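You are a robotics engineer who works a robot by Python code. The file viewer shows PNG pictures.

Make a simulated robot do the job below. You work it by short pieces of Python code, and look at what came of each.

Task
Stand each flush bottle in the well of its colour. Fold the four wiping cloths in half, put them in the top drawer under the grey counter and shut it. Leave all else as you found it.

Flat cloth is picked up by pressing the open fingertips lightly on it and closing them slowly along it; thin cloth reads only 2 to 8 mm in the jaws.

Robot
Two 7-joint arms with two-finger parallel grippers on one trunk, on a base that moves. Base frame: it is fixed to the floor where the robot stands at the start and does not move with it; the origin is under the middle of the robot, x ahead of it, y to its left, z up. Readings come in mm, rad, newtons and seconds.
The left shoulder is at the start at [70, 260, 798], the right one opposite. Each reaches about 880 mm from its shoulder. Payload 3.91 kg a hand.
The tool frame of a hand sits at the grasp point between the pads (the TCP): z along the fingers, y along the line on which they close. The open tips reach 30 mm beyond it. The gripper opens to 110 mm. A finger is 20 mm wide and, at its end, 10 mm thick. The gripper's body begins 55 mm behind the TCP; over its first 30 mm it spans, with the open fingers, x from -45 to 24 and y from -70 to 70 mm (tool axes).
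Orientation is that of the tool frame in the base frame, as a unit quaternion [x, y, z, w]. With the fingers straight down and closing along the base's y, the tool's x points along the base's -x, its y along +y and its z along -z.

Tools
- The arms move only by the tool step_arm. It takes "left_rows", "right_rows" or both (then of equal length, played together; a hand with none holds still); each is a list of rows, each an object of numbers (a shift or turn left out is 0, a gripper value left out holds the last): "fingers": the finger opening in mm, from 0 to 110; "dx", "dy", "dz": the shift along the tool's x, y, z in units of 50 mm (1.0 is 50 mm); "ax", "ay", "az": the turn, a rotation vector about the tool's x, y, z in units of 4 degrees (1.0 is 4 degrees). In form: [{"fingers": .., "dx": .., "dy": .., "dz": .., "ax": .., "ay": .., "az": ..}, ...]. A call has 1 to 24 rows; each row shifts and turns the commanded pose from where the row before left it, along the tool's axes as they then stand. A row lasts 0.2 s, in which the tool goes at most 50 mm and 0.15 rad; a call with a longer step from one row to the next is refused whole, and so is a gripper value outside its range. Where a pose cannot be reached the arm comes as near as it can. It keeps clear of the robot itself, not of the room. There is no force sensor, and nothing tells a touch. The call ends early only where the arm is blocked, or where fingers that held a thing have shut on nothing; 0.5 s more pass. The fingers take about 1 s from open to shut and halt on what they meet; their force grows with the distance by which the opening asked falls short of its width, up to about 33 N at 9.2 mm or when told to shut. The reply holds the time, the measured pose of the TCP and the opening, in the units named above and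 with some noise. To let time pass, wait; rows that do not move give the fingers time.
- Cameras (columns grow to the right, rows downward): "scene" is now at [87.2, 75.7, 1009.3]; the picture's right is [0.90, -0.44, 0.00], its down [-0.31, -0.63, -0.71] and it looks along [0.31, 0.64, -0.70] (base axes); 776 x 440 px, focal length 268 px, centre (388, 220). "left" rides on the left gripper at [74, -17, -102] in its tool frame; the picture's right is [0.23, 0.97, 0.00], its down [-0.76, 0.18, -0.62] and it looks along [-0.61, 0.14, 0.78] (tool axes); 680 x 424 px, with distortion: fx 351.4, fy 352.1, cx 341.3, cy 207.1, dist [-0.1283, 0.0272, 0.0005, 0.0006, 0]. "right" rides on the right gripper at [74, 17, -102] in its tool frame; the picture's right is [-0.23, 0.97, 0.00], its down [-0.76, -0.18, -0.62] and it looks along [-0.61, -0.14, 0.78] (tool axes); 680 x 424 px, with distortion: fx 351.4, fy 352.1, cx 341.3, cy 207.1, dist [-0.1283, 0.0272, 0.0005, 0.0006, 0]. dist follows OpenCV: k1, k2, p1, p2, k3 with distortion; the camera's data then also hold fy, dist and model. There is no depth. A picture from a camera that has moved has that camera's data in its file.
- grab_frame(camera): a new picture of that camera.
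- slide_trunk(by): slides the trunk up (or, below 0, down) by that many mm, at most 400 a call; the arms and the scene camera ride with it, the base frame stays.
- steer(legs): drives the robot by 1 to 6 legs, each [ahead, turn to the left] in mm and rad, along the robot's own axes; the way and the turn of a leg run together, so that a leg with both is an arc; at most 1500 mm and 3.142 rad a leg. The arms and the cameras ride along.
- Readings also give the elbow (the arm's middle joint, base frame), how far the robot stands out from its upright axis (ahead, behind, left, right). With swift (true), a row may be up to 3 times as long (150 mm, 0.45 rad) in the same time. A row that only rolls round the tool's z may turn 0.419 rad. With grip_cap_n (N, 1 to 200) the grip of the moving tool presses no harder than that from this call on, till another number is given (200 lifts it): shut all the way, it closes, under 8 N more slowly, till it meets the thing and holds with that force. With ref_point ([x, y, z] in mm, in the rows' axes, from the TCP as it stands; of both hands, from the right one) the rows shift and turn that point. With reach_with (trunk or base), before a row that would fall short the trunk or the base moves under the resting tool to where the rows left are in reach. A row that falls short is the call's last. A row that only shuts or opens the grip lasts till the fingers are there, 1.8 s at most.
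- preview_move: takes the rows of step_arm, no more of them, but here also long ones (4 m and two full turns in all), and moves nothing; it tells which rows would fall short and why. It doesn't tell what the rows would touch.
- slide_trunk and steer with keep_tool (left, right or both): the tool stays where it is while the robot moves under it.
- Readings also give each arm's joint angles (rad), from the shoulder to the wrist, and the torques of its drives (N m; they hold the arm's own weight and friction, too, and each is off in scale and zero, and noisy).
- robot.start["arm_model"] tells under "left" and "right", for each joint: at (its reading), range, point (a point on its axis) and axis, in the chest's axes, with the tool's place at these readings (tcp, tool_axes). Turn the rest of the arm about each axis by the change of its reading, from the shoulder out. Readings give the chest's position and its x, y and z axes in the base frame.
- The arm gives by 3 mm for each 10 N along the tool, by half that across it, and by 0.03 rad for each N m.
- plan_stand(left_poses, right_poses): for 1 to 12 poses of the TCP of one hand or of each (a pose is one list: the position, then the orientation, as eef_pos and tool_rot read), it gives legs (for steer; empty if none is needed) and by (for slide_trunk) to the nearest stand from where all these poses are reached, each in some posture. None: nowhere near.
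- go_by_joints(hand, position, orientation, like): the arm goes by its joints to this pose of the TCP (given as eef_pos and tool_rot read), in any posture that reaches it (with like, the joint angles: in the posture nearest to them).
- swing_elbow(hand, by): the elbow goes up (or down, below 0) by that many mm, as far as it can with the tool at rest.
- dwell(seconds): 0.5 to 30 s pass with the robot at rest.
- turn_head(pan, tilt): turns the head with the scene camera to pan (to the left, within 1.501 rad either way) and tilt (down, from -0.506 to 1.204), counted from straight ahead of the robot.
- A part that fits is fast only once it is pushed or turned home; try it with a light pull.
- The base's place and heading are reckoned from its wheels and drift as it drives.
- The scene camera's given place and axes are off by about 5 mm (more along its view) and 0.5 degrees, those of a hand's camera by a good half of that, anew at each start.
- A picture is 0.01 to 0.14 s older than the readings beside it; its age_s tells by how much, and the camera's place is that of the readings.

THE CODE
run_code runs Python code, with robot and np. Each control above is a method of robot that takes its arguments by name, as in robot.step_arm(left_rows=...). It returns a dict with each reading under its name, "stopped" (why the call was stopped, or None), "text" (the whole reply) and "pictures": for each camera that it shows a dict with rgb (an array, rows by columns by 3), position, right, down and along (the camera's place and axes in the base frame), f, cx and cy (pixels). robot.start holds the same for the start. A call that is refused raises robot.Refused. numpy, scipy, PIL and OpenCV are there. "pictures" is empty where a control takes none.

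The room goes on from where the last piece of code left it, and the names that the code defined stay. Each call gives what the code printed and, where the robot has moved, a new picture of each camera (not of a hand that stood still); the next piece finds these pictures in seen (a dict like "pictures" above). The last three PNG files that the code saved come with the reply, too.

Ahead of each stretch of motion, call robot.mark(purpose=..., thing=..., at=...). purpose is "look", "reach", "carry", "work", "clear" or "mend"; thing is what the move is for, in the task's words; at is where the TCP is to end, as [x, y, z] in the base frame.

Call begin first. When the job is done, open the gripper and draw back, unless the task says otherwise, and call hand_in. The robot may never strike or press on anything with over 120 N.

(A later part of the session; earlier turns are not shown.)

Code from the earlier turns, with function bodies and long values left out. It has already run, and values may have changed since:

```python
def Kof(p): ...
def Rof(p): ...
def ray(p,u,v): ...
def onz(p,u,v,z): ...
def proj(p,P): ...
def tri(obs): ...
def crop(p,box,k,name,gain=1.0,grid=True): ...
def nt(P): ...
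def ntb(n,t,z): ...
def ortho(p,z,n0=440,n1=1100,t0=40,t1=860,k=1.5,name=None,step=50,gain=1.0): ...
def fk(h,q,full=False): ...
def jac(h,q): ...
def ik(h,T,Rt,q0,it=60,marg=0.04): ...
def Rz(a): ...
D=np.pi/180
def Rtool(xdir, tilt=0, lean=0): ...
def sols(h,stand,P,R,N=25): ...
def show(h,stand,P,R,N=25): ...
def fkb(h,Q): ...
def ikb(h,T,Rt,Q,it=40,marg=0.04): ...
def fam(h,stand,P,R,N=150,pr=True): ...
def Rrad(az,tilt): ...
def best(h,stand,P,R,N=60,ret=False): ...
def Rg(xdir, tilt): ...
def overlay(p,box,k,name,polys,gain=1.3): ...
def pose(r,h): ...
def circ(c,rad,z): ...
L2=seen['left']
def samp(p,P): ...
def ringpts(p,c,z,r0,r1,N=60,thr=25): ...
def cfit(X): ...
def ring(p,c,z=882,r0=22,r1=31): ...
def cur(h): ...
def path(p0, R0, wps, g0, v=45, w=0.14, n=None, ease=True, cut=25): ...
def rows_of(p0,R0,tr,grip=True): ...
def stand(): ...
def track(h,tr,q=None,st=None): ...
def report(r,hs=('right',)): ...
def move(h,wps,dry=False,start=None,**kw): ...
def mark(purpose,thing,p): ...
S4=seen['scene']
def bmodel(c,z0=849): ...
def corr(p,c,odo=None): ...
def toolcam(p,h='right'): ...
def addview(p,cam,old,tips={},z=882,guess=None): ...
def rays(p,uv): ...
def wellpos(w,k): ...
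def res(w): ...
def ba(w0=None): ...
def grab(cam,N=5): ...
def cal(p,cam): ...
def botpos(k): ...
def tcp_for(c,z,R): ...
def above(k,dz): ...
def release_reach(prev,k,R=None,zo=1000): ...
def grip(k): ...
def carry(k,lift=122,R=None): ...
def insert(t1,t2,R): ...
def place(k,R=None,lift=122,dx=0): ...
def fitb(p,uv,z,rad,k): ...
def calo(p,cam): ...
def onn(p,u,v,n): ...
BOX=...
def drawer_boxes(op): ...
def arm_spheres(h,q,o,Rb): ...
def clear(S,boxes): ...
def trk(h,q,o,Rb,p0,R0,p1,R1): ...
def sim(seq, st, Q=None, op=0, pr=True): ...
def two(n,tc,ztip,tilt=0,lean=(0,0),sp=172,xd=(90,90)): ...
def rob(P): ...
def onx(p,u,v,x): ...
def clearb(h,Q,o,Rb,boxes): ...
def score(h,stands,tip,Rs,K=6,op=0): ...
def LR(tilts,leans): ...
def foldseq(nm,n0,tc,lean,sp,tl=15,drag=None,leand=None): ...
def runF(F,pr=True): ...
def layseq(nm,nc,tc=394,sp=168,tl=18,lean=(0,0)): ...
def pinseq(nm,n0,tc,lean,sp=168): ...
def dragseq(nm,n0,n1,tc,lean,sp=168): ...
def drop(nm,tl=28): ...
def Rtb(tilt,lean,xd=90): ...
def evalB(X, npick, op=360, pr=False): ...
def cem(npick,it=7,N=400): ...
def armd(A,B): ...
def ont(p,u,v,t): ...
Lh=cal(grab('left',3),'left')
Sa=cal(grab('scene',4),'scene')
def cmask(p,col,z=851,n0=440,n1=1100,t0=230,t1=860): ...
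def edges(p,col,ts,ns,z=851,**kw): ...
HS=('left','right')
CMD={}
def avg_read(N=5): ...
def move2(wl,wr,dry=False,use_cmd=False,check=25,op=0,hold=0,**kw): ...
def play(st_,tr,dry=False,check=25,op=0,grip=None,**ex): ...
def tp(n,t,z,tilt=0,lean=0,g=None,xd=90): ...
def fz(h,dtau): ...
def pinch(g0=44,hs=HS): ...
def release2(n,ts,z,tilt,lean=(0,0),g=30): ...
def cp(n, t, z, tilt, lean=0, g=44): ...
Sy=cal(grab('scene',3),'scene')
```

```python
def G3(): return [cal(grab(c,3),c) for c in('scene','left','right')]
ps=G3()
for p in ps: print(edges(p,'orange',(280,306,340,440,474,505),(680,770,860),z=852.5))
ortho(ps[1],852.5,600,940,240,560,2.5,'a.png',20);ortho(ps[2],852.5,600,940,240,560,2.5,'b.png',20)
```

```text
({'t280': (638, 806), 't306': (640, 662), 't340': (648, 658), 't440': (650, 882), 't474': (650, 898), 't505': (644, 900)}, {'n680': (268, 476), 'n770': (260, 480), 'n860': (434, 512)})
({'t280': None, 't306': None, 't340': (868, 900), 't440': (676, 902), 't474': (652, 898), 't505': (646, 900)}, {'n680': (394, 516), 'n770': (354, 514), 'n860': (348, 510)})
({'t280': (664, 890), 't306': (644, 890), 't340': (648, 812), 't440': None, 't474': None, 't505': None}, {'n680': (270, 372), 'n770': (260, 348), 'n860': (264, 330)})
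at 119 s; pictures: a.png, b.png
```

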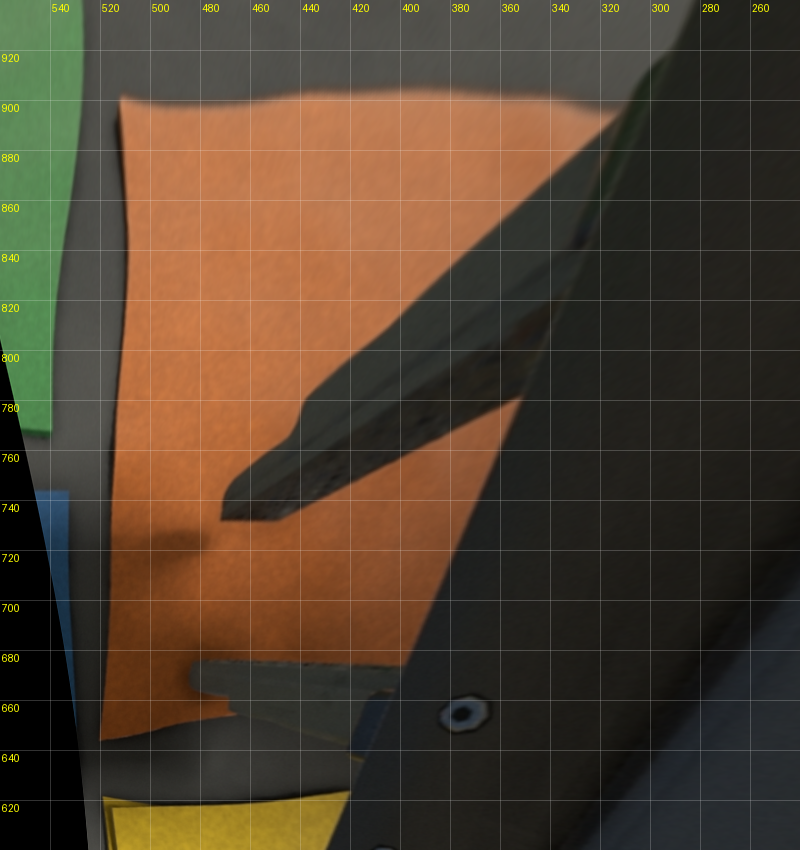

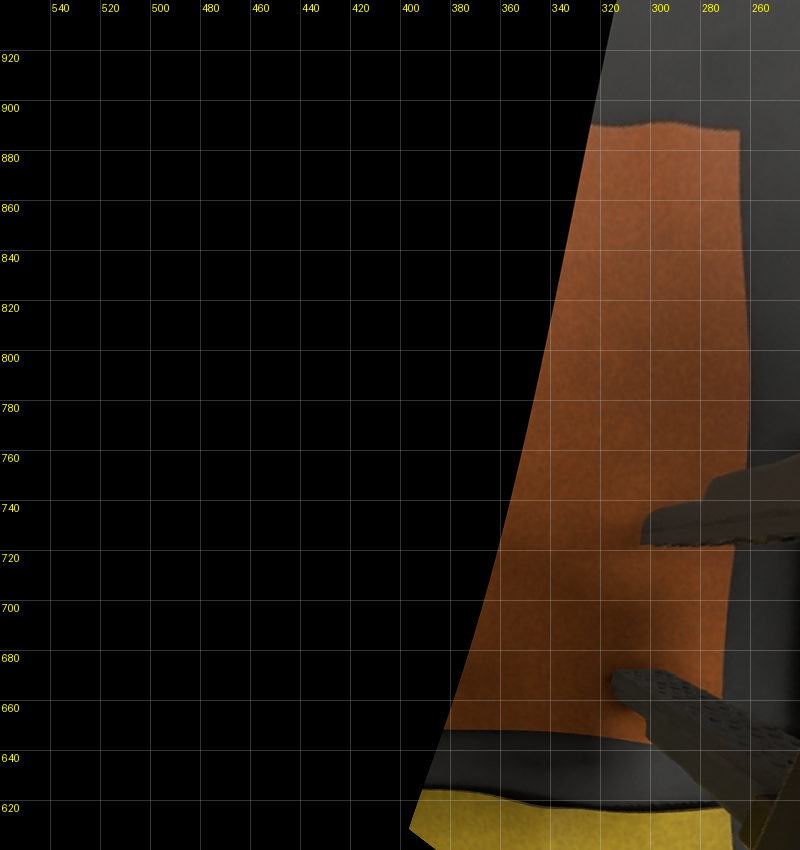

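```python
def pinch_at(L,R_,lean=(0,0),via=None,g0=44,z=849.3,zup=878,check=15,v=35,tilt=0,dry=False):
    # L,R_: (n,t) of the pinch; goes over, down, and closes slowly in one flow
    st_={h:CMD[h] for h in HS};W={};zs={}
    for i,(h,c) in enumerate(zip(HS,(L,R_))):
        zs[h]=z+10*abs(np.sin(lean[i]*D))*0.9
        W[h]=list(via[i] if via else [])+[tp(c[0],c[1],zup+zs[h]-z,tilt,lean[i],g0),tp(c[0],c[1],zs[h]+7,tilt,lean[i],g0)]
    r=move2(W['left'],W['right'],use_cmd=True,v=v,cut=14,check=check,dry=dry)
    if r is None: return None
    tr={}
    for i,(h,c) in enumerate(zip(HS,(L,R_))):
        gs=list(np.linspace(g0,13,7)[1:])+[6,0]
        tr[h]=[tp(c[0],c[1],zs[h]+2.5,tilt,lean[i],g0),tp(c[0],c[1],zs[h]+.8,tilt,lean[i],g0)]+[tp(c[0],c[1],zs[h]+.8-.1*(k+1),tilt,lean[i],g) for k,g in enumerate(gs)]
        tr[h]+=tr[h][-1:]
    return play({h:CMD[h] for h in HS},tr,check=check,grip_cap_n=200)
mark('reach','orange wiping cloth',(766.5,303,879))
r=pinch_at((774.5,471),(766.5,303),via=([cp(662,474,875,22)],[cp(662,306,875,22)]),check=10)
```

```text
6 rows left: ik True clear (76, 'counter10') q [1.7, -0.4, -2.5, 0.6, -1.0, 0.9, 0.7] right: ik True clear (37, 'bottles10') q [1.9, 0.2, -2.1, 1.5, -1.1, 0.3, -1.4] arms 7 
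left t=120.7 [775.3 470.8 886.6] grip 43.3 q [1.74, -0.38, -2.54, 0.6, -0.97, 0.9, 0.75] elbow [ 509.4  468.3 1181. ]
right t=120.7 [767.3 302.1 887.4] grip 44.8 q [1.86, 0.25, -2.11, 1.51, -1.12, 0.3, -1.44] elbow [ 709.6   85.  1239. ]
   left err [ 0.8 -0.2  0.3] 0.002 tip z 856.6 tau [24.83, 2.16, 1.01, -6.63]
   right err [ 0.8 -0.9  1.1] 0.005 tip z 857.4 tau [22.38, -0.22, 8.09, -1.54]
11 rows left: ik True clear (83, 'counter16') q [1.7, -0.4, -2.5, 0.6, -1.0, 0.9, 0.8] right: ik True clear (37, 'bottles10') q [1.8, 0.2, -2.1, 1.5, -1.1, 0.3, -1.4] arms 10 
left t=129.8 [774.1 471.3 882.2] grip 3.7 q [1.73, -0.37, -2.52, 0.61, -0.97, 0.88, 0.75] elbow [ 509.7  469.3 1179. ]
right t=129.8 [766.2 302.8 882.4] grip 3.3 q [1.85, 0.24, -2.12, 1.51, -1.11, 0.29, -1.44] elbow [ 709.9   86.  1235. ]
   left err [-0.4  0.3  2.9] 0.007 tip z 852.2 tau [22.26, 2.33, 0.82, -5.55]
   right err [-0.3 -0.2  3.1] 0.007 tip z 852.4 tau [21.36, -0.11, 6.81, -1.79]
at 130 s; pictures: scene, right, left
```

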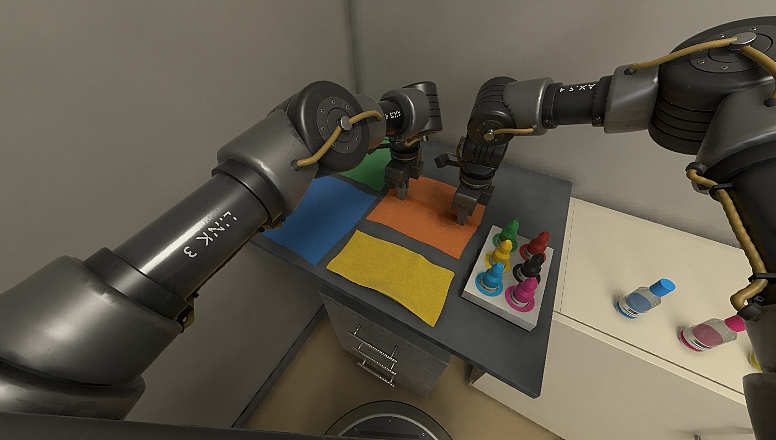

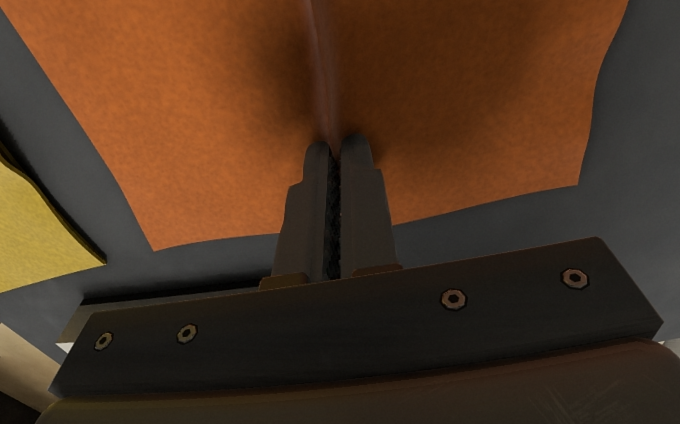

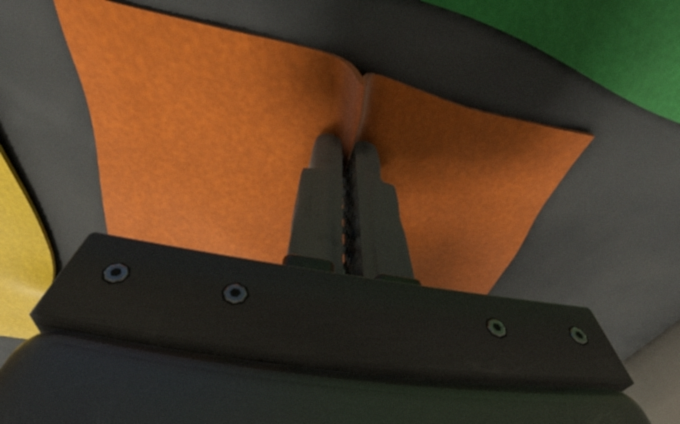

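```python
def lift_lay(nc,ts,via,tl=(18,18,16,16),lean=(0,0),z=860,check=15,v=30,dry=False,dn=(0,0)):
    r=move2(*[list(via[i])+[tp(nc+154+dn[i],ts[i],z+115,tl[0],lean[i])] for i in(0,1)],use_cmd=True,v=v,cut=20,check=check,dry=dry)
    if r is None: return None
    print('grips',r['left_grip_width'],r['right_grip_width']);assert min(r['left_grip_width'],r['right_grip_width'])>1.5
    global HANG;HANG=G3()
    return move2(*[[tp(nc+129+dn[i],ts[i],z+95,tl[1],lean[i]),tp(nc+64+dn[i],ts[i],z+33,tl[2],lean[i]),tp(nc+14+dn[i],ts[i],z,tl[3],lean[i])] for i in(0,1)],use_cmd=True,v=20,cut=15,check=check)
mark('work','orange wiping cloth',(684,306,889))
r=lift_lay(678,(474,306),([tp(774.5,471,900,8)],[tp(766.5,303,900,8)]),tl=(22,22,18,16),v=24)
```

```text
8 rows left: ik True clear (91, 'counter16') q [1.9, -0.2, -2.1, 0.9, -1.0, 0.4, 0.8] right: ik True clear (37, 'bottles10') q [2.1, 0.2, -2.1, 1.6, -1.2, 0.1, -1.4] arms 12 
left t=131.9 [ 822.3  474.  1002.5] grip 3.3 q [1.93, -0.16, -2.11, 0.9, -0.98, 0.4, 0.78] elbow [ 485.6  532.1 1265. ]
right t=131.9 [ 821.8  305.3 1003.2] grip 3.3 q [2.09, 0.22, -2.14, 1.58, -1.2, 0.12, -1.39] elbow [ 679.2   83.2 1320. ]
   left err [ 1.5  0.  -0.3] 0.002 tip z 974.7 tau [25.22, 4.06, 3.83, -5.32]
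   right err [ 1.  -0.7  0.4] 0.007 tip z 975.4 tau [21.83, 0.47, 7.1, -3.16]
grips 3.3 3.3
10 rows left: ik True clear (71, 'counter16') q [1.8, 0.1, -2.0, 1.6, -1.0, 0.0, 1.1] right: ik True clear (40, 'bottles10') q [1.9, 0.1, -2.1, 2.0, -1.2, -0.1, -0.9] arms 31 
left t=135.7 [684.6 474.5 888.6] grip 3.3 q [1.84, 0.11, -2.04, 1.61, -0.99, 0.0, 1.07] elbow [ 460.3  630.5 1235. ]
right t=135.7 [684.3 306.4 889.7] grip 3.3 q [1.91, 0.14, -2.08, 1.95, -1.2, -0.08, -0.94] elbow [ 691.7  121.2 1261. ]
   left err [ 0.9  0.5 -0.2] 0.003 tip z 859.8 tau [23.06, 1.26, 6.19, -3.15]
   right err [0.5 0.4 0.9] 0.008 tip z 860.9 tau [20.53, 0.89, 7.6, -1.78]
at 136 s; pictures: scene, right, left
```

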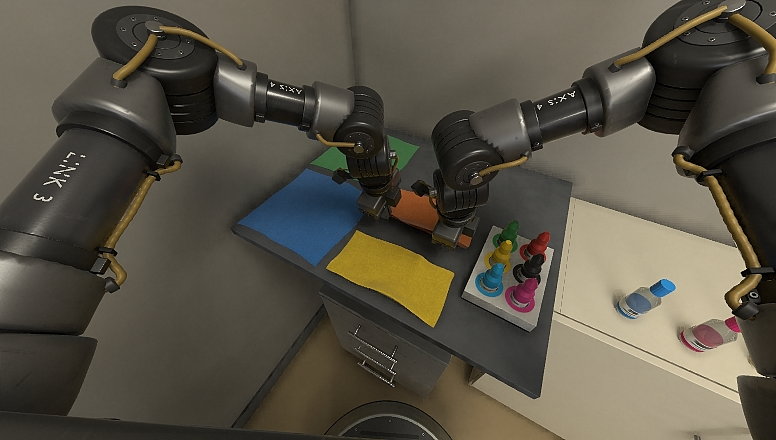

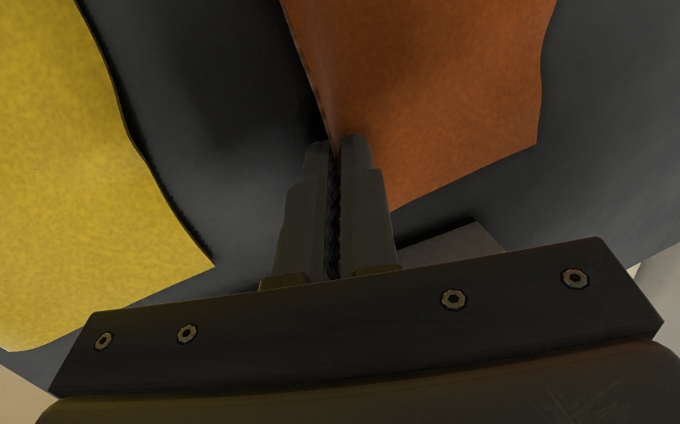

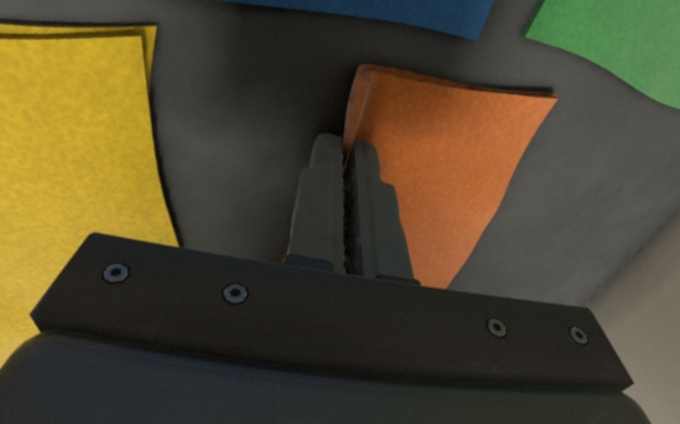

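```python
for p in(Sa,Sy,cal(S4,'scene')): print(edges(p,'blue',(545,572,658,734,775),(520,620,720),z=852.5))
print('unit TL in Lh',nt(onz(Lh,376,181,601)),'unit floor',nt(onz(Lh,364,96,0)),'blue corner',nt(onz(Lh,342,258,852)),'yellow corner',nt(onz(Lh,332,262,852)))
print([nt(onz(Lh,*q,0)) for q in[(392,5),(419,120),(431,180)]])
ortho(Sy,850,440,1100,640,900,2.2,'a.png',20,1.6)
ortho(cal(L2,'left'),850,440,800,560,900,2.5,'b.png',20,1.6)
```

```text
({'t545': (490, 742), 't572': (494, 740), 't658': (498, 582), 't734': (502, 654), 't775': (498, 742)}, {'n520': (540, 788), 'n620': (530, 786), 'n720': (532, 776)})
({'t545': (490, 742), 't572': (494, 742), 't658': (498, 752), 't734': (504, 748), 't775': (498, 746)}, {'n520': (540, 788), 'n620': (530, 784), 'n720': (532, 778)})
({'t545': (490, 740), 't572': (494, 740), 't658': (498, 750), 't734': (500, 746), 't775': (496, 744)}, {'n520': (540, 788), 'n620': (530, 784), 'n720': (532, 778)})
unit TL in Lh [527.7 613.3 601. ] unit floor [547.  611.9   0. ] blue corner [497.8 536.8 852. ] yellow corner [501.6 516.  852. ]
[array([272.6, 797.5,   0. ]), array([713.3, 789.2,   0. ]), array([1015.1,  779.2,    0. ])]
at 136 s; pictures: a.png, b.png
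```

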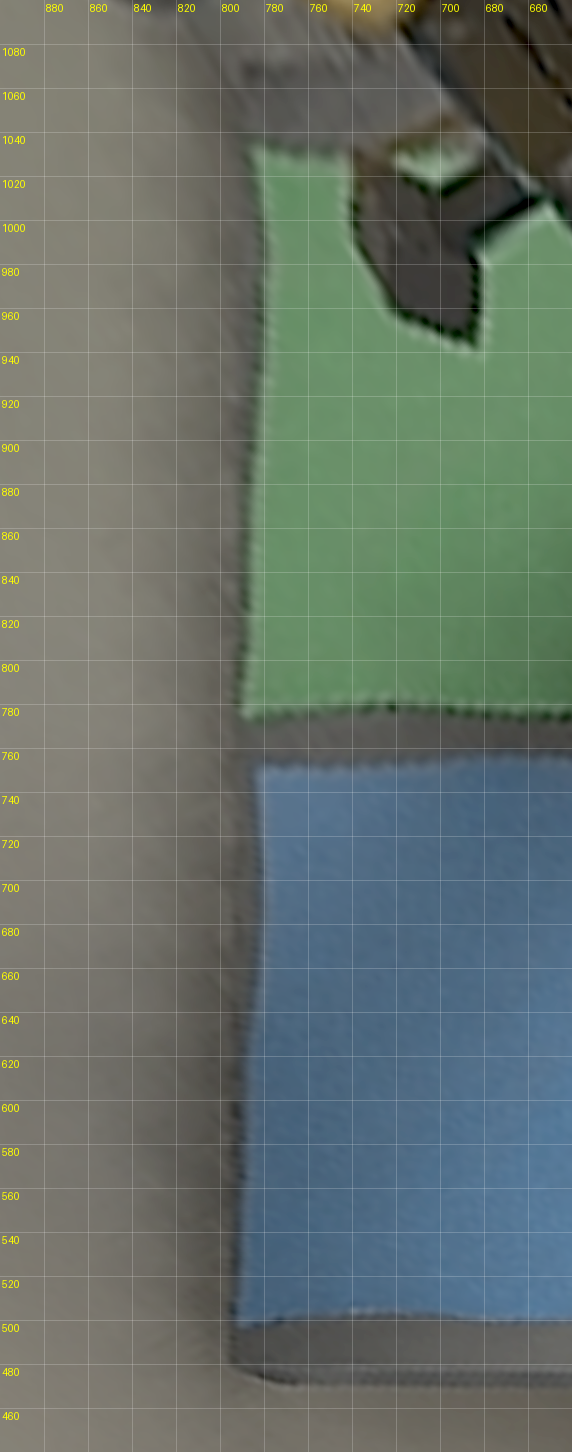

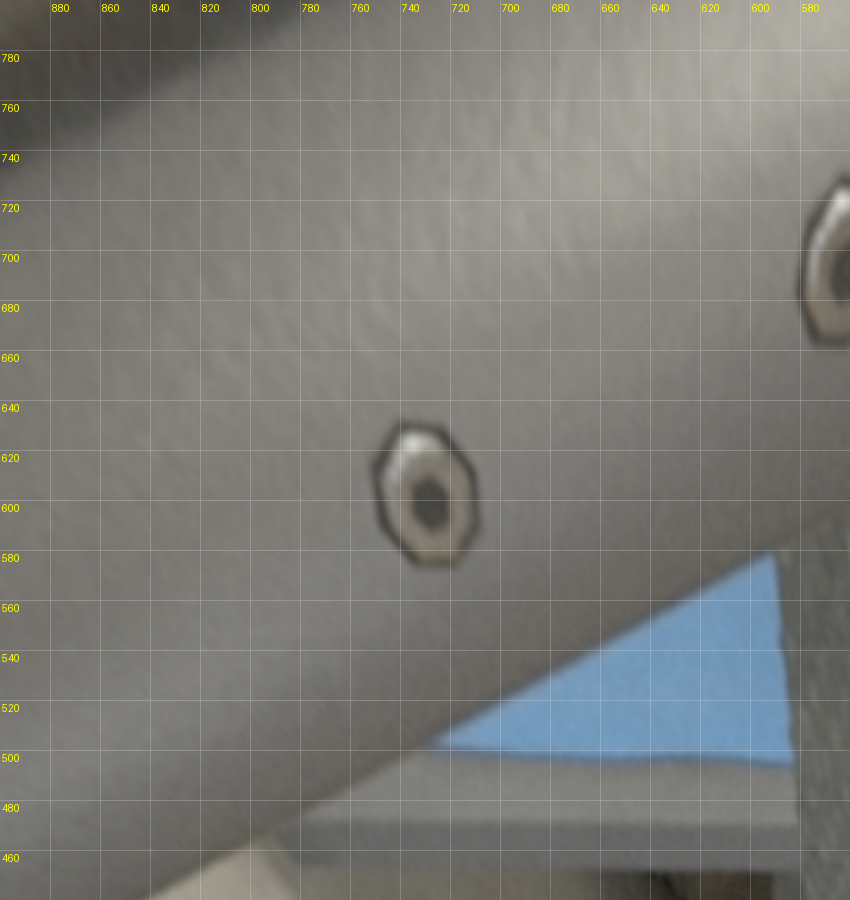

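```python
BOX['lwall']=((-2000,806,0),(2000,900,3000))
mark('clear','orange wiping cloth',(682,306,930))
release2(692,(474,306),860,16)
via=([tp(682,474,905,16,g=36),tp(660,560,925,8,12,g=44)],[tp(682,306,905,16,g=36),tp(660,392,925,8,12,g=44)])
pinch_at((624,735),(617,571),lean=(23,23),via=via,dry=True,v=42)
```

```text
4 rows left: ik True clear (73, 'counter16') q [1.8, 0.1, -2.0, 1.6, -1.0, 0.0, 1.1] right: ik True clear (40, 'bottles11') q [1.9, 0.1, -2.1, 2.0, -1.2, -0.1, -0.9] arms 31 
left t=136.6 [682.6 474.4 891.4] grip 30.3 q [1.84, 0.11, -2.03, 1.62, -0.99, 0.0, 1.08] elbow [ 459.4  630.8 1237. ]
right t=136.6 [682.2 306.2 892. ] grip 30.3 q [1.92, 0.14, -2.07, 1.96, -1.2, -0.07, -0.93] elbow [ 691.8  121.3 1263. ]
   left err [ 0.8  0.4 -0.4] 0.005 tip z 862.5 tau [23.55, 1.97, 6.4, -3.23]
   right err [0.4 0.2 0.2] 0.008 tip z 863.2 tau [19.87, 0.48, 7.71, -1.44]
9 rows left: ik True clear (23, 'lwall26') q [1.9, 0.2, -2.4, 1.4, -1.2, 0.1, 0.7] right: ik True clear (40, 'bottles10') q [1.7, -0.2, -1.9, 1.3, -0.9, 0.1, -1.1] arms -4
at 137 s; pictures: scene, right, left
```

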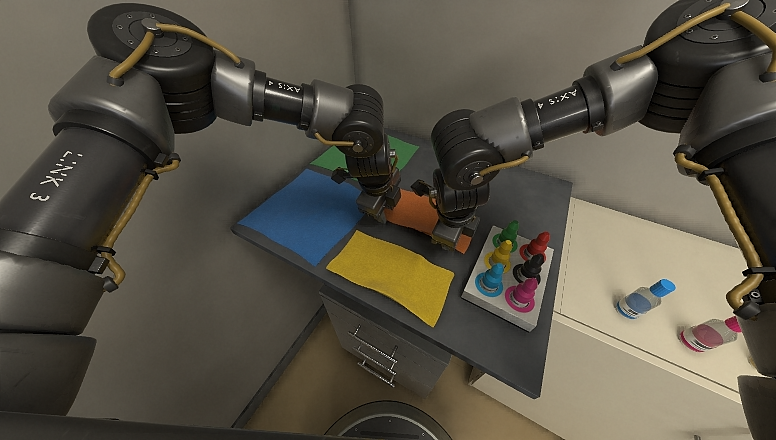

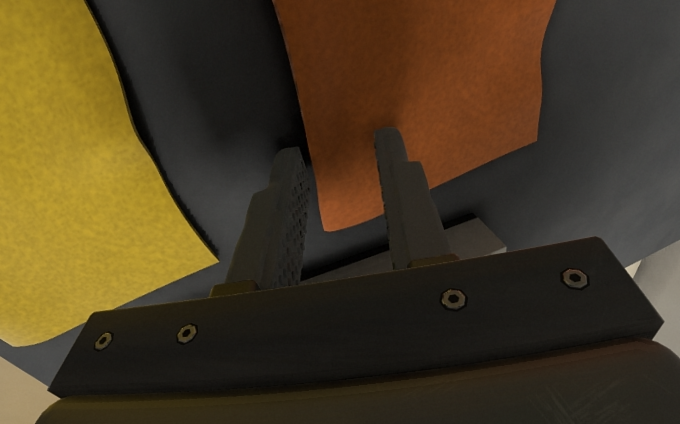

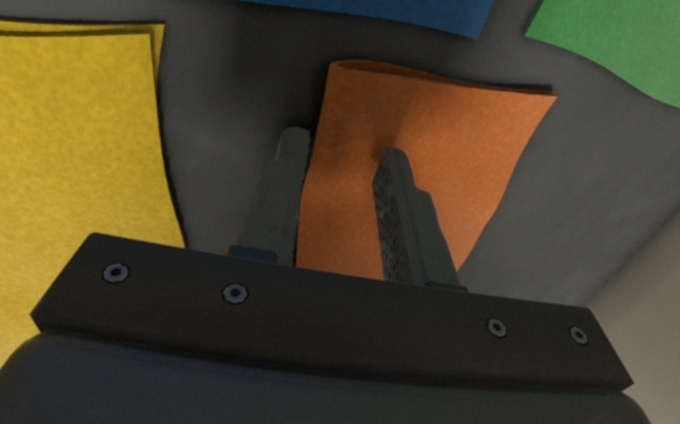

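```python
def pinch_at(L,R_,lean=(0,0),via=None,g0=44,z=849.3,zup=878,check=15,v=35,tilt=0,dry=False,op=0,gs=(32,21,11,0)):
    W={};zs={}
    for i,(h,c) in enumerate(zip(HS,(L,R_))):
        zs[h]=z+10*abs(np.sin(lean[i]*D))*0.9
        W[h]=list(via[i] if via else [])+[tp(c[0],c[1],zup+zs[h]-z,tilt,lean[i],g0),tp(c[0],c[1],zs[h]+7,tilt,lean[i],g0)]
    r=move2(W['left'],W['right'],use_cmd=True,v=v,cut=14,check=check,dry=dry,op=op)
    if r is None: return None
    tr={h:[tp(c[0],c[1],zs[h]+3,tilt,lean[i],g0),tp(c[0],c[1],zs[h],tilt,lean[i],g0)]+[tp(c[0],c[1],zs[h],tilt,lean[i],g) for g in gs] for i,(h,c) in enumerate(zip(HS,(L,R_)))}
    return play({h:CMD[h] for h in HS},tr,check=check,op=op,grip_cap_n=200)
via=([tp(682,474,905,16,g=36),tp(660,562,925,8,12,g=44)],[tp(682,306,905,16,g=36),tp(660,388,925,8,13,g=44)])
mark('reach','blue wiping cloth',tp(617,562,853,0,26)[0])
r=pinch_at((624,735),(617,562),lean=(23,26),via=via,v=42)
```

```text
9 rows left: ik True clear (23, 'lwall26') q [1.9, 0.2, -2.4, 1.4, -1.2, 0.1, 0.7] right: ik True clear (40, 'bottles10') q [1.7, -0.1, -1.9, 1.4, -0.8, 0.0, -1.1] arms 12 
left t=139.6 [626.3 723.1 887.4] grip 44.4 q [1.88, 0.25, -2.31, 1.41, -1.22, 0.08, 0.66] elbow [ 427.   679.6 1243. ]
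right t=139.6 [619.1 548.5 887.6] grip 44.8 q [1.72, -0.11, -1.91, 1.41, -0.83, 0.01, -1.13] elbow [ 659.   210.5 1194. ]
   left err [ 2.3 -0.2 -0. ] 0.003 tip z 859.8 tau [24.68, -0.11, 4.5, -3.5]
   right err [ 2.1 -0.3  0.4] 0.009 tip z 860.6 tau [21.66, 1.06, 9.0, -1.29]
6 rows left: ik True clear (23, 'lwall28') q [1.9, 0.3, -2.3, 1.4, -1.2, 0.1, 0.7] right: ik True clear (59, 'counter14') q [1.7, -0.1, -1.9, 1.4, -0.8, 0.0, -1.1] arms 12 
left t=146.9 [625.3 722.3 883.4] grip 3.3 q [1.87, 0.25, -2.31, 1.41, -1.22, 0.08, 0.67] elbow [ 428.3  680.2 1239. ]
right t=146.9 [618.4 548.2 883.5] grip 3.7 q [1.71, -0.1, -1.91, 1.41, -0.82, -0.0, -1.14] elbow [ 660.9  209.8 1190. ]
   left err [ 1.3 -1.   3. ] 0.006 tip z 855.9 tau [23.02, 0.16, 4.29, -3.65]
   right err [ 1.4 -0.7  3.3] 0.010 tip z 856.6 tau [20.16, 0.9, 7.75, -1.13]
at 147 s; pictures: scene, right, left
```

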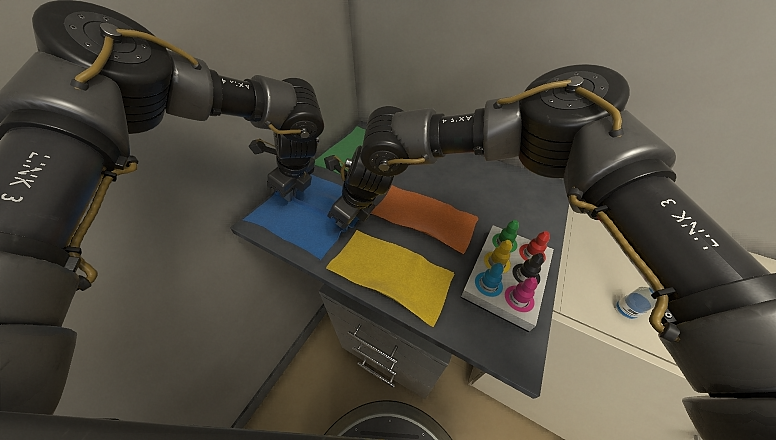

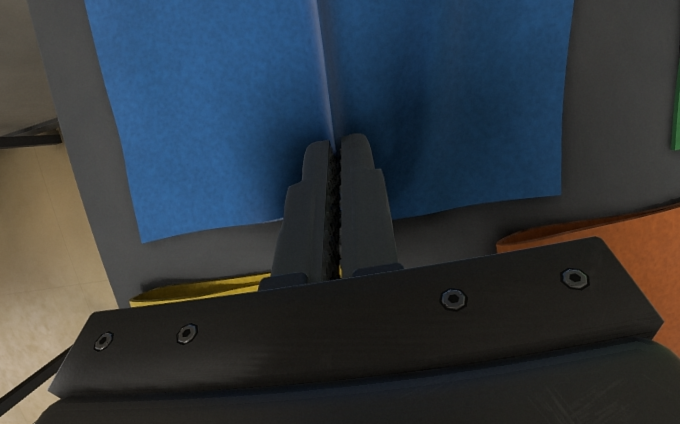

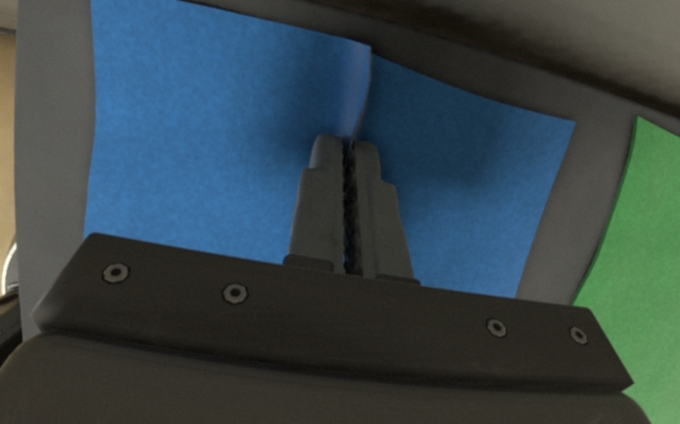

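```python
def lift_lay(nc,ts,via,tl=(18,18,16,16),lean=(0,0),z=860,zb=0,check=15,v=30,dry=False,dn=(0,0),op=0):
    r=move2(*[list(via[i])+[tp(nc+154+dn[i],ts[i],z+115+zb,tl[0],lean[i])] for i in(0,1)],use_cmd=True,v=v,cut=25,check=check,dry=dry,op=op)
    if r is None: return None
    print('grips',r['left_grip_width'],r['right_grip_width']);assert min(r['left_grip_width'],r['right_grip_width'])>1.5
    global HANG;HANG=G3()
    return move2(*[[tp(nc+129+dn[i],ts[i],z+95+zb*.7,tl[1],lean[i]),tp(nc+64+dn[i],ts[i],z+33+zb*.4,tl[2],lean[i]),tp(nc+14+dn[i],ts[i],z,tl[3],lean[i])] for i in(0,1)],use_cmd=True,v=20,cut=15,check=check,op=op)
mark('work','blue wiping cloth',(642,293,890))
via=([tp(624,735,985,0,23),tp(700,600,992,10,16)],[tp(617,562,985,0,26),tp(697,427,992,10,19)])
r=lift_lay(636,(470,297),via,lean=(8,10),z=862,zb=8,v=28)
crop(HANG[0],(300,100,560,320),4,'a.png',1.3)
```

```text
17 rows left: ik True clear (23, 'lwall26') q [2.0, -0.2, -2.0, 1.0, -1.2, 0.3, 0.8] right: ik True clear (73, 'counter10') q [2.1, 0.4, -2.0, 1.8, -1.2, 0.1, -1.3] arms 12 
left t=150.7 [ 783.1  463.7 1013.1] grip 3.3 q [2.0, -0.18, -2.06, 1.05, -1.15, 0.32, 0.81] elbow [ 479.   522.8 1287. ]
right t=150.7 [ 782.2  290.1 1014. ] grip 3.3 q [2.1, 0.4, -2.01, 1.82, -1.16, 0.07, -1.27] elbow [ 691.5   17.1 1319. ]
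   left err [ 2.3 -2.3 -0.2] 0.002 tip z 984.8 tau [24.56, 6.37, 3.45, -5.54]
   right err [ 1.5 -2.   0.9] 0.006 tip z 985.9 tau [20.69, -1.15, 7.63, -2.51]
grips 3.3 3.3
11 rows left: ik True clear (67, 'counter10') q [1.9, 0.1, -2.0, 1.8, -1.1, -0.1, 1.2] right: ik True clear (14, 'bottles14') q [1.9, 0.2, -2.0, 2.2, -1.2, -0.3, -0.7] arms 26 
NOT RUN
at 151 s; pictures: scene, right, left, a.png
```

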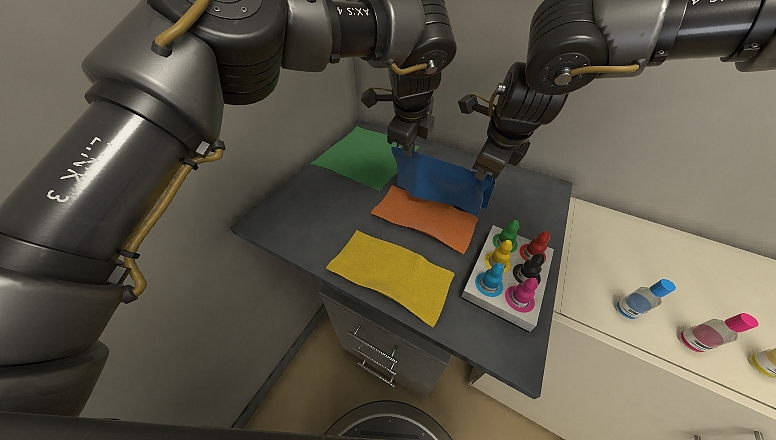

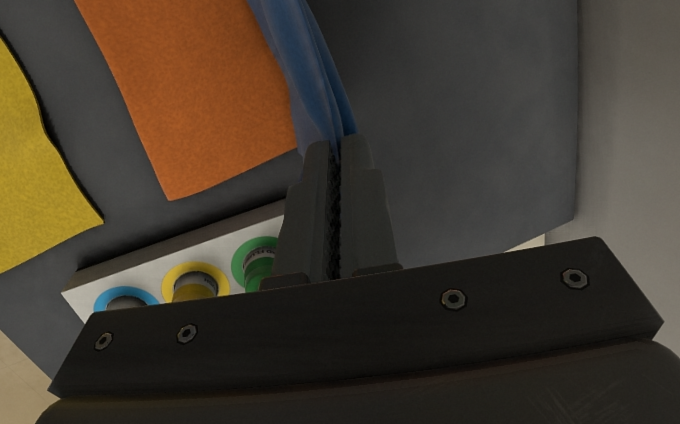

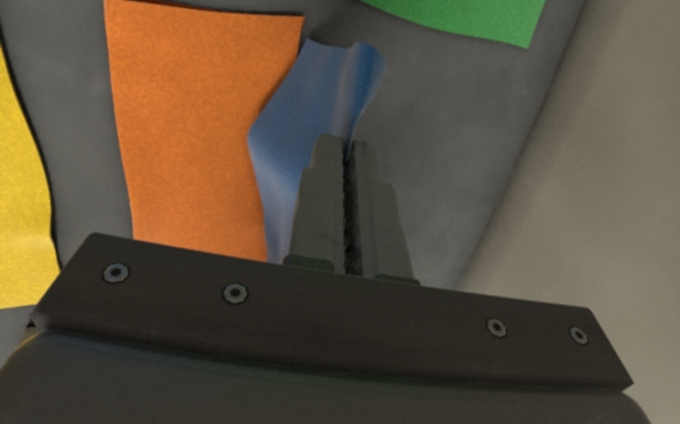

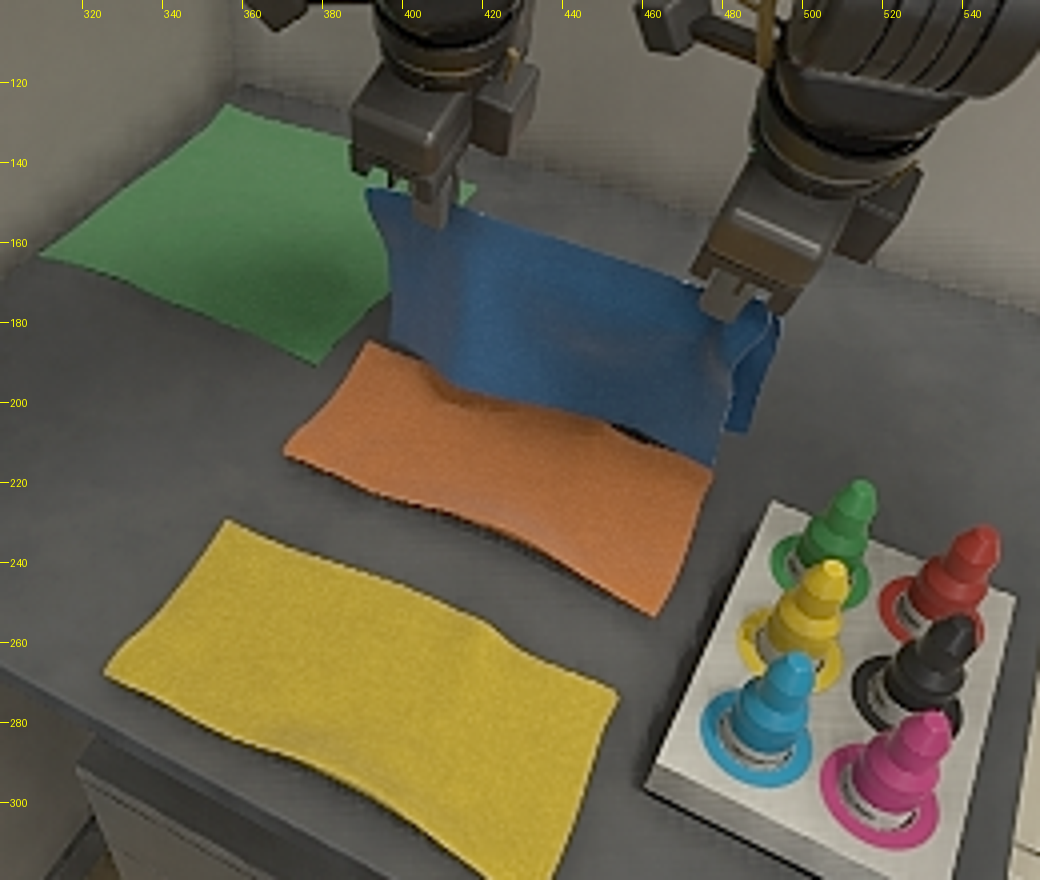

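```python
def sync():
    for h in HS: CMD[h]=cur(h)
sync()
nc=636;z=862;zb=8;ts=(479,306);lean=(8,10);tl=(18,18,16,16)
mark('work','blue wiping cloth',(642,301,890))
r=move2(*[[tp(nc+129,ts[i]-4,z+95+zb*.7,tl[1],lean[i]),tp(nc+64,ts[i],z+33+zb*.4,tl[2],lean[i]),tp(nc+14,ts[i],z,tl[3],lean[i])] for i in(0,1)],use_cmd=True,v=20,cut=15,check=15)
```

```text
11 rows left: ik True clear (67, 'counter10') q [1.9, 0.1, -2.0, 1.8, -1.1, -0.1, 1.2] right: ik True clear (23, 'bottles13') q [1.9, 0.2, -2.0, 2.2, -1.2, -0.3, -0.7] arms 26 
left t=153.6 [640.9 476.5 891.2] grip 3.3 q [1.87, 0.09, -2.03, 1.8, -1.13, -0.12, 1.23] elbow [ 460.8  622.9 1247. ]
right t=153.6 [642.3 302.3 890. ] grip 3.3 q [1.9, 0.19, -2.04, 2.17, -1.15, -0.27, -0.74] elbow [ 698.6  104.9 1258. ]
   left err [-0.8  1.5  0.6] 0.008 tip z 862.7 tau [22.04, 3.43, 4.7, -3.27]
   right err [ 0.6  1.3 -0.4] 0.009 tip z 861.6 tau [17.78, 0.35, 6.13, 0.16]
at 154 s; pictures: scene, right, left
```

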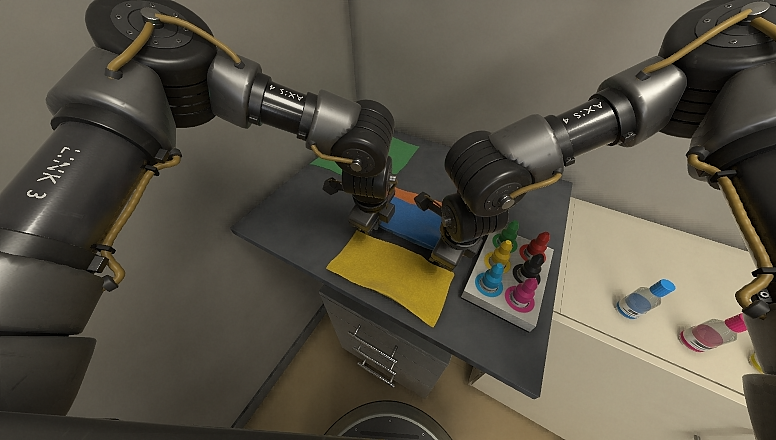

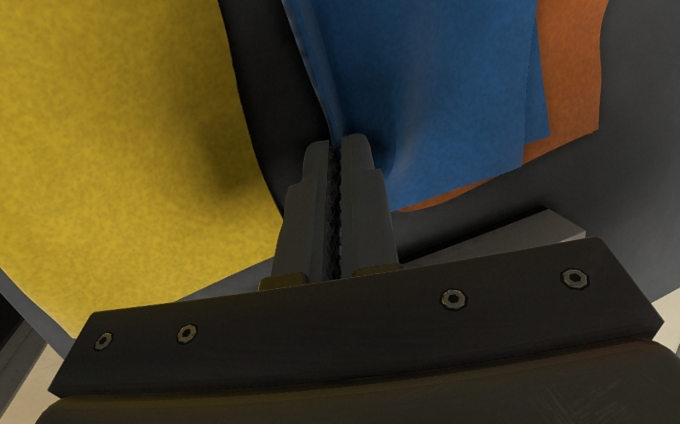

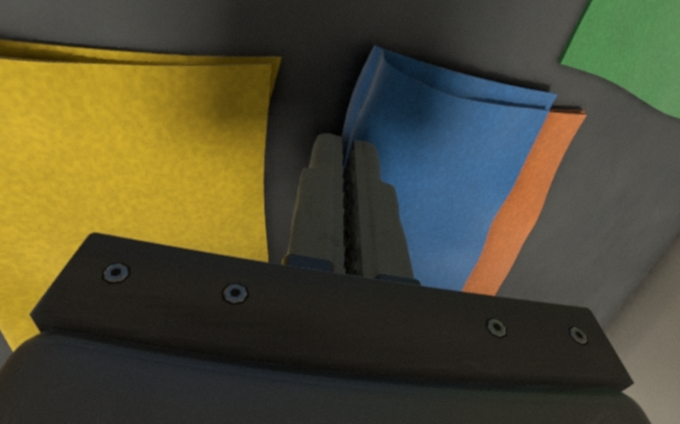

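```python
mark('clear','blue wiping cloth',(640,301,935))
release2(650,(479,306),862,16,lean=(8,10))
mark('reach','green wiping cloth',cp(794,556,885,22,27)[0])
r=move2([tp(642,479,912,16,8,g=36),tp(700,570,935,18,15,g=44),cp(794,722,885,22,25)],[tp(642,306,912,16,10,g=36),tp(700,398,935,18,16,g=44),cp(794,553,885,22,27)],use_cmd=True,v=42,cut=20,check=15)
Sy=cal(grab('scene',3),'scene');ortho(Sy,856,440,900,220,620,3,'a.png',20)
```

```text
4 rows left: ik True clear (68, 'counter10') q [1.9, 0.1, -2.0, 1.8, -1.1, -0.1, 1.2] right: ik True clear (23, 'bottles13') q [1.9, 0.2, -2.0, 2.2, -1.2, -0.3, -0.7] arms 26 
left t=155.3 [637.7 477.9 893.5] grip 30.3 q [1.87, 0.1, -2.02, 1.81, -1.13, -0.11, 1.23] elbow [ 459.3  624.5 1249. ]
right t=155.3 [638.4 301.9 892.4] grip 30.3 q [1.91, 0.18, -2.03, 2.18, -1.16, -0.26, -0.72] elbow [ 698.   106.2 1260. ]
   left err [-2.   2.9 -0.1] 0.003 tip z 864.9 tau [22.15, 2.41, 6.01, -2.36]
   right err [-1.3  0.9 -1. ] 0.009 tip z 864.0 tau [18.85, -0.02, 7.51, -0.26]
10 rows left: ik True clear (30, 'lwall26') q [1.8, 0.0, -2.3, 0.8, -0.9, 0.1, 0.4] right: ik True clear (27, 'bottles12') q [1.8, -0.1, -2.0, 1.0, -0.8, -0.0, -1.4] arms -2 
left t=157.9 [807.4 715.4 924.5] grip 42.9 q [1.74, 0.03, -2.22, 0.75, -1.0, 0.05, 0.31] elbow [ 477.6  610.4 1195. ]
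right t=157.9 [809.1 543.5 922.5] grip 42.5 q [1.75, -0.11, -2.04, 1.02, -0.82, -0.03, -1.37] elbow [ 657.2  211.2 1202. ]
   left err [-2.2  2.5  1.1] 0.004 tip z 899.2 tau [28.74, 1.37, 3.38, -4.95]
   right err [-0.6  0.9 -0.6] 0.006 tip z 897.7 tau [24.82, 1.57, 6.74, -2.51]
at 158 s; pictures: scene, right, left, a.png
```

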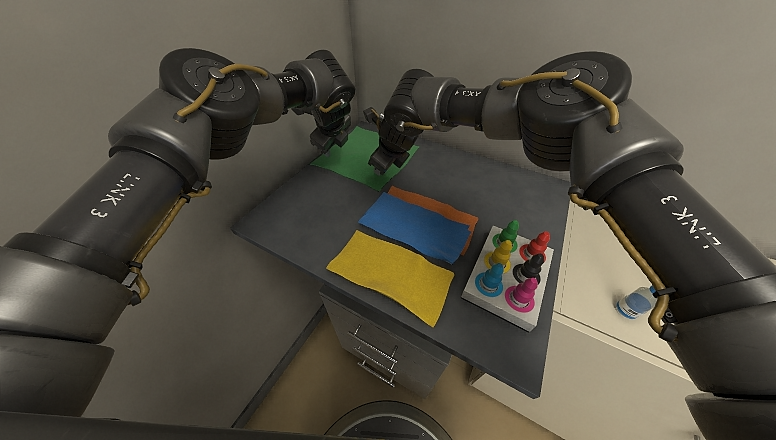

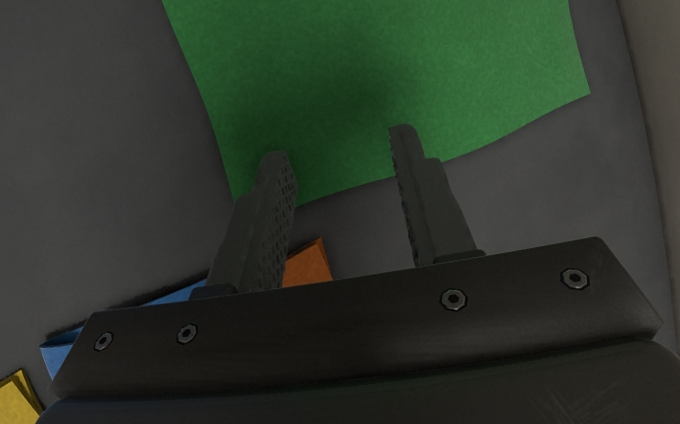

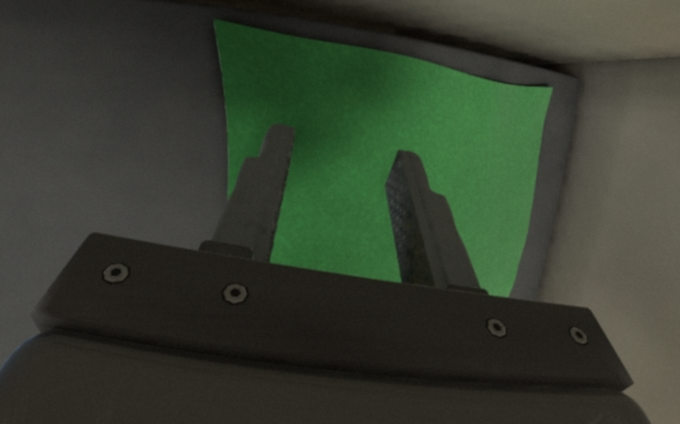

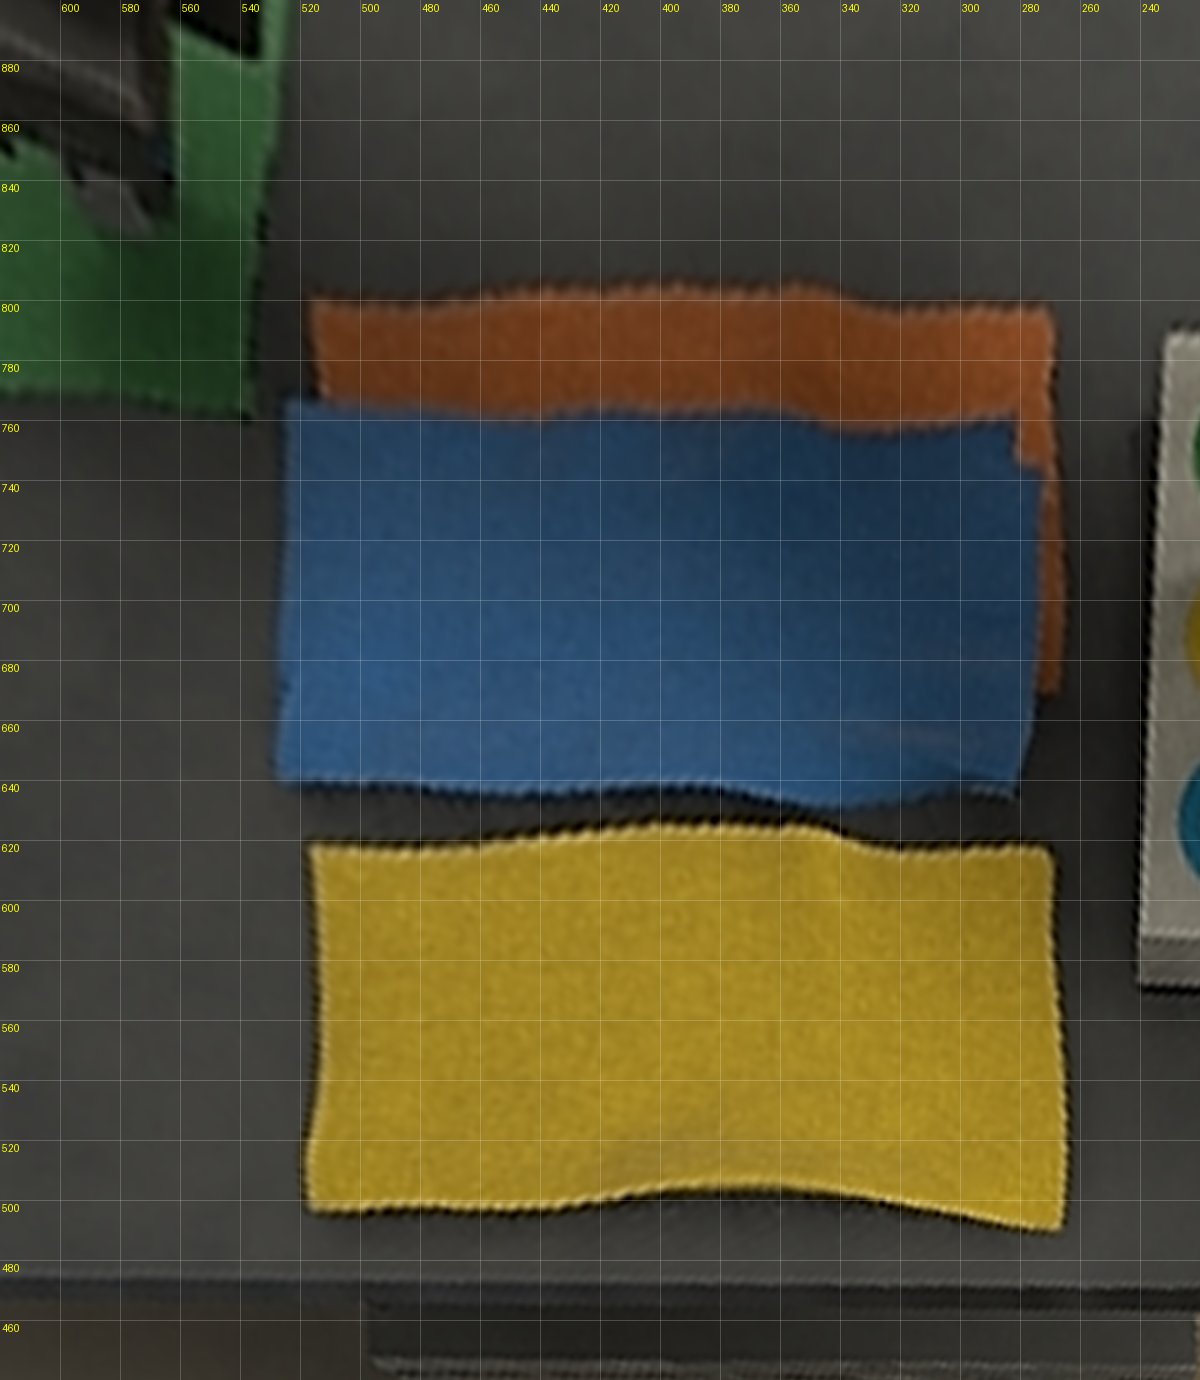

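```python
sync()
mark('work','green wiping cloth',cp(559,557,849,8,27)[0])
r=move2([cp(794,725,860,22,25),cp(794,725,849.3,22,25)],[cp(794,553,860,22,27),cp(794,553,849.3,22,27)],use_cmd=True,v=15,cut=3,check=15)
wl=[cp(794-235*f,725+4*f,849.3,22-14*f,25) for f in np.linspace(0,1,6)[1:]];wr=[cp(794-235*f,553+4*f,849.3,22-14*f,27) for f in np.linspace(0,1,6)[1:]]
r=move2(wl,wr,use_cmd=True,v=24,check=15)
ps=G3()
for p in ps: print(edges(p,'green',(548,565,600,700,735,775),(570,660,750),z=852.5))
```

```text
4 rows left: ik True clear (27, 'lwall26') q [1.7, 0.0, -2.2, 0.7, -0.9, 0.0, 0.3] right: ik True clear (38, 'counter10') q [1.7, -0.1, -2.1, 1.0, -0.8, -0.1, -1.4] arms -0 
left t=159.6 [810.1 715.7 891.5] grip 42.5 q [1.67, 0.02, -2.23, 0.7, -0.95, 0.02, 0.3] elbow [ 480.7  607.2 1169. ]
right t=159.6 [810.2 541.3 891.5] grip 44.4 q [1.7, -0.11, -2.06, 1.01, -0.76, -0.07, -1.38] elbow [ 660.9  209.8 1181. ]
   left err [ 0.4 -0.2  3.8] 0.012 tip z 866.5 tau [23.98, 0.61, 2.49, -3.55]
   right err [ 0.6 -1.3  4.1] 0.012 tip z 866.9 tau [19.37, -0.59, 5.99, -0.08]
11 rows left: ik True clear (0, 'lwall4') q [1.9, 0.4, -2.2, 1.7, -1.3, -0.2, 0.8] right: ik True clear (39, 'counter10') q [1.7, -0.2, -1.9, 1.5, -0.9, -0.2, -1.0] arms 1 
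NOT RUN
({'t548': (766, 784), 't565': (768, 792), 't600': (772, 820), 't700': (774, 1008), 't735': (774, 1026), 't775': (772, 1030)}, {'n570': None, 'n660': None, 'n750': None})
({'t548': None, 't565': None, 't600': None, 't700': (800, 1028), 't735': (778, 1026), 't775': (774, 1032)}, {'n570': None, 'n660': None, 'n750': None})
({'t548': (800, 1014), 't565': (768, 1012), 't600': (772, 940), 't700': None, 't735': None, 't775': None}, {'n570': None, 'n660': None, 'n750': None})
at 160 s; pictures: scene, right, left
```

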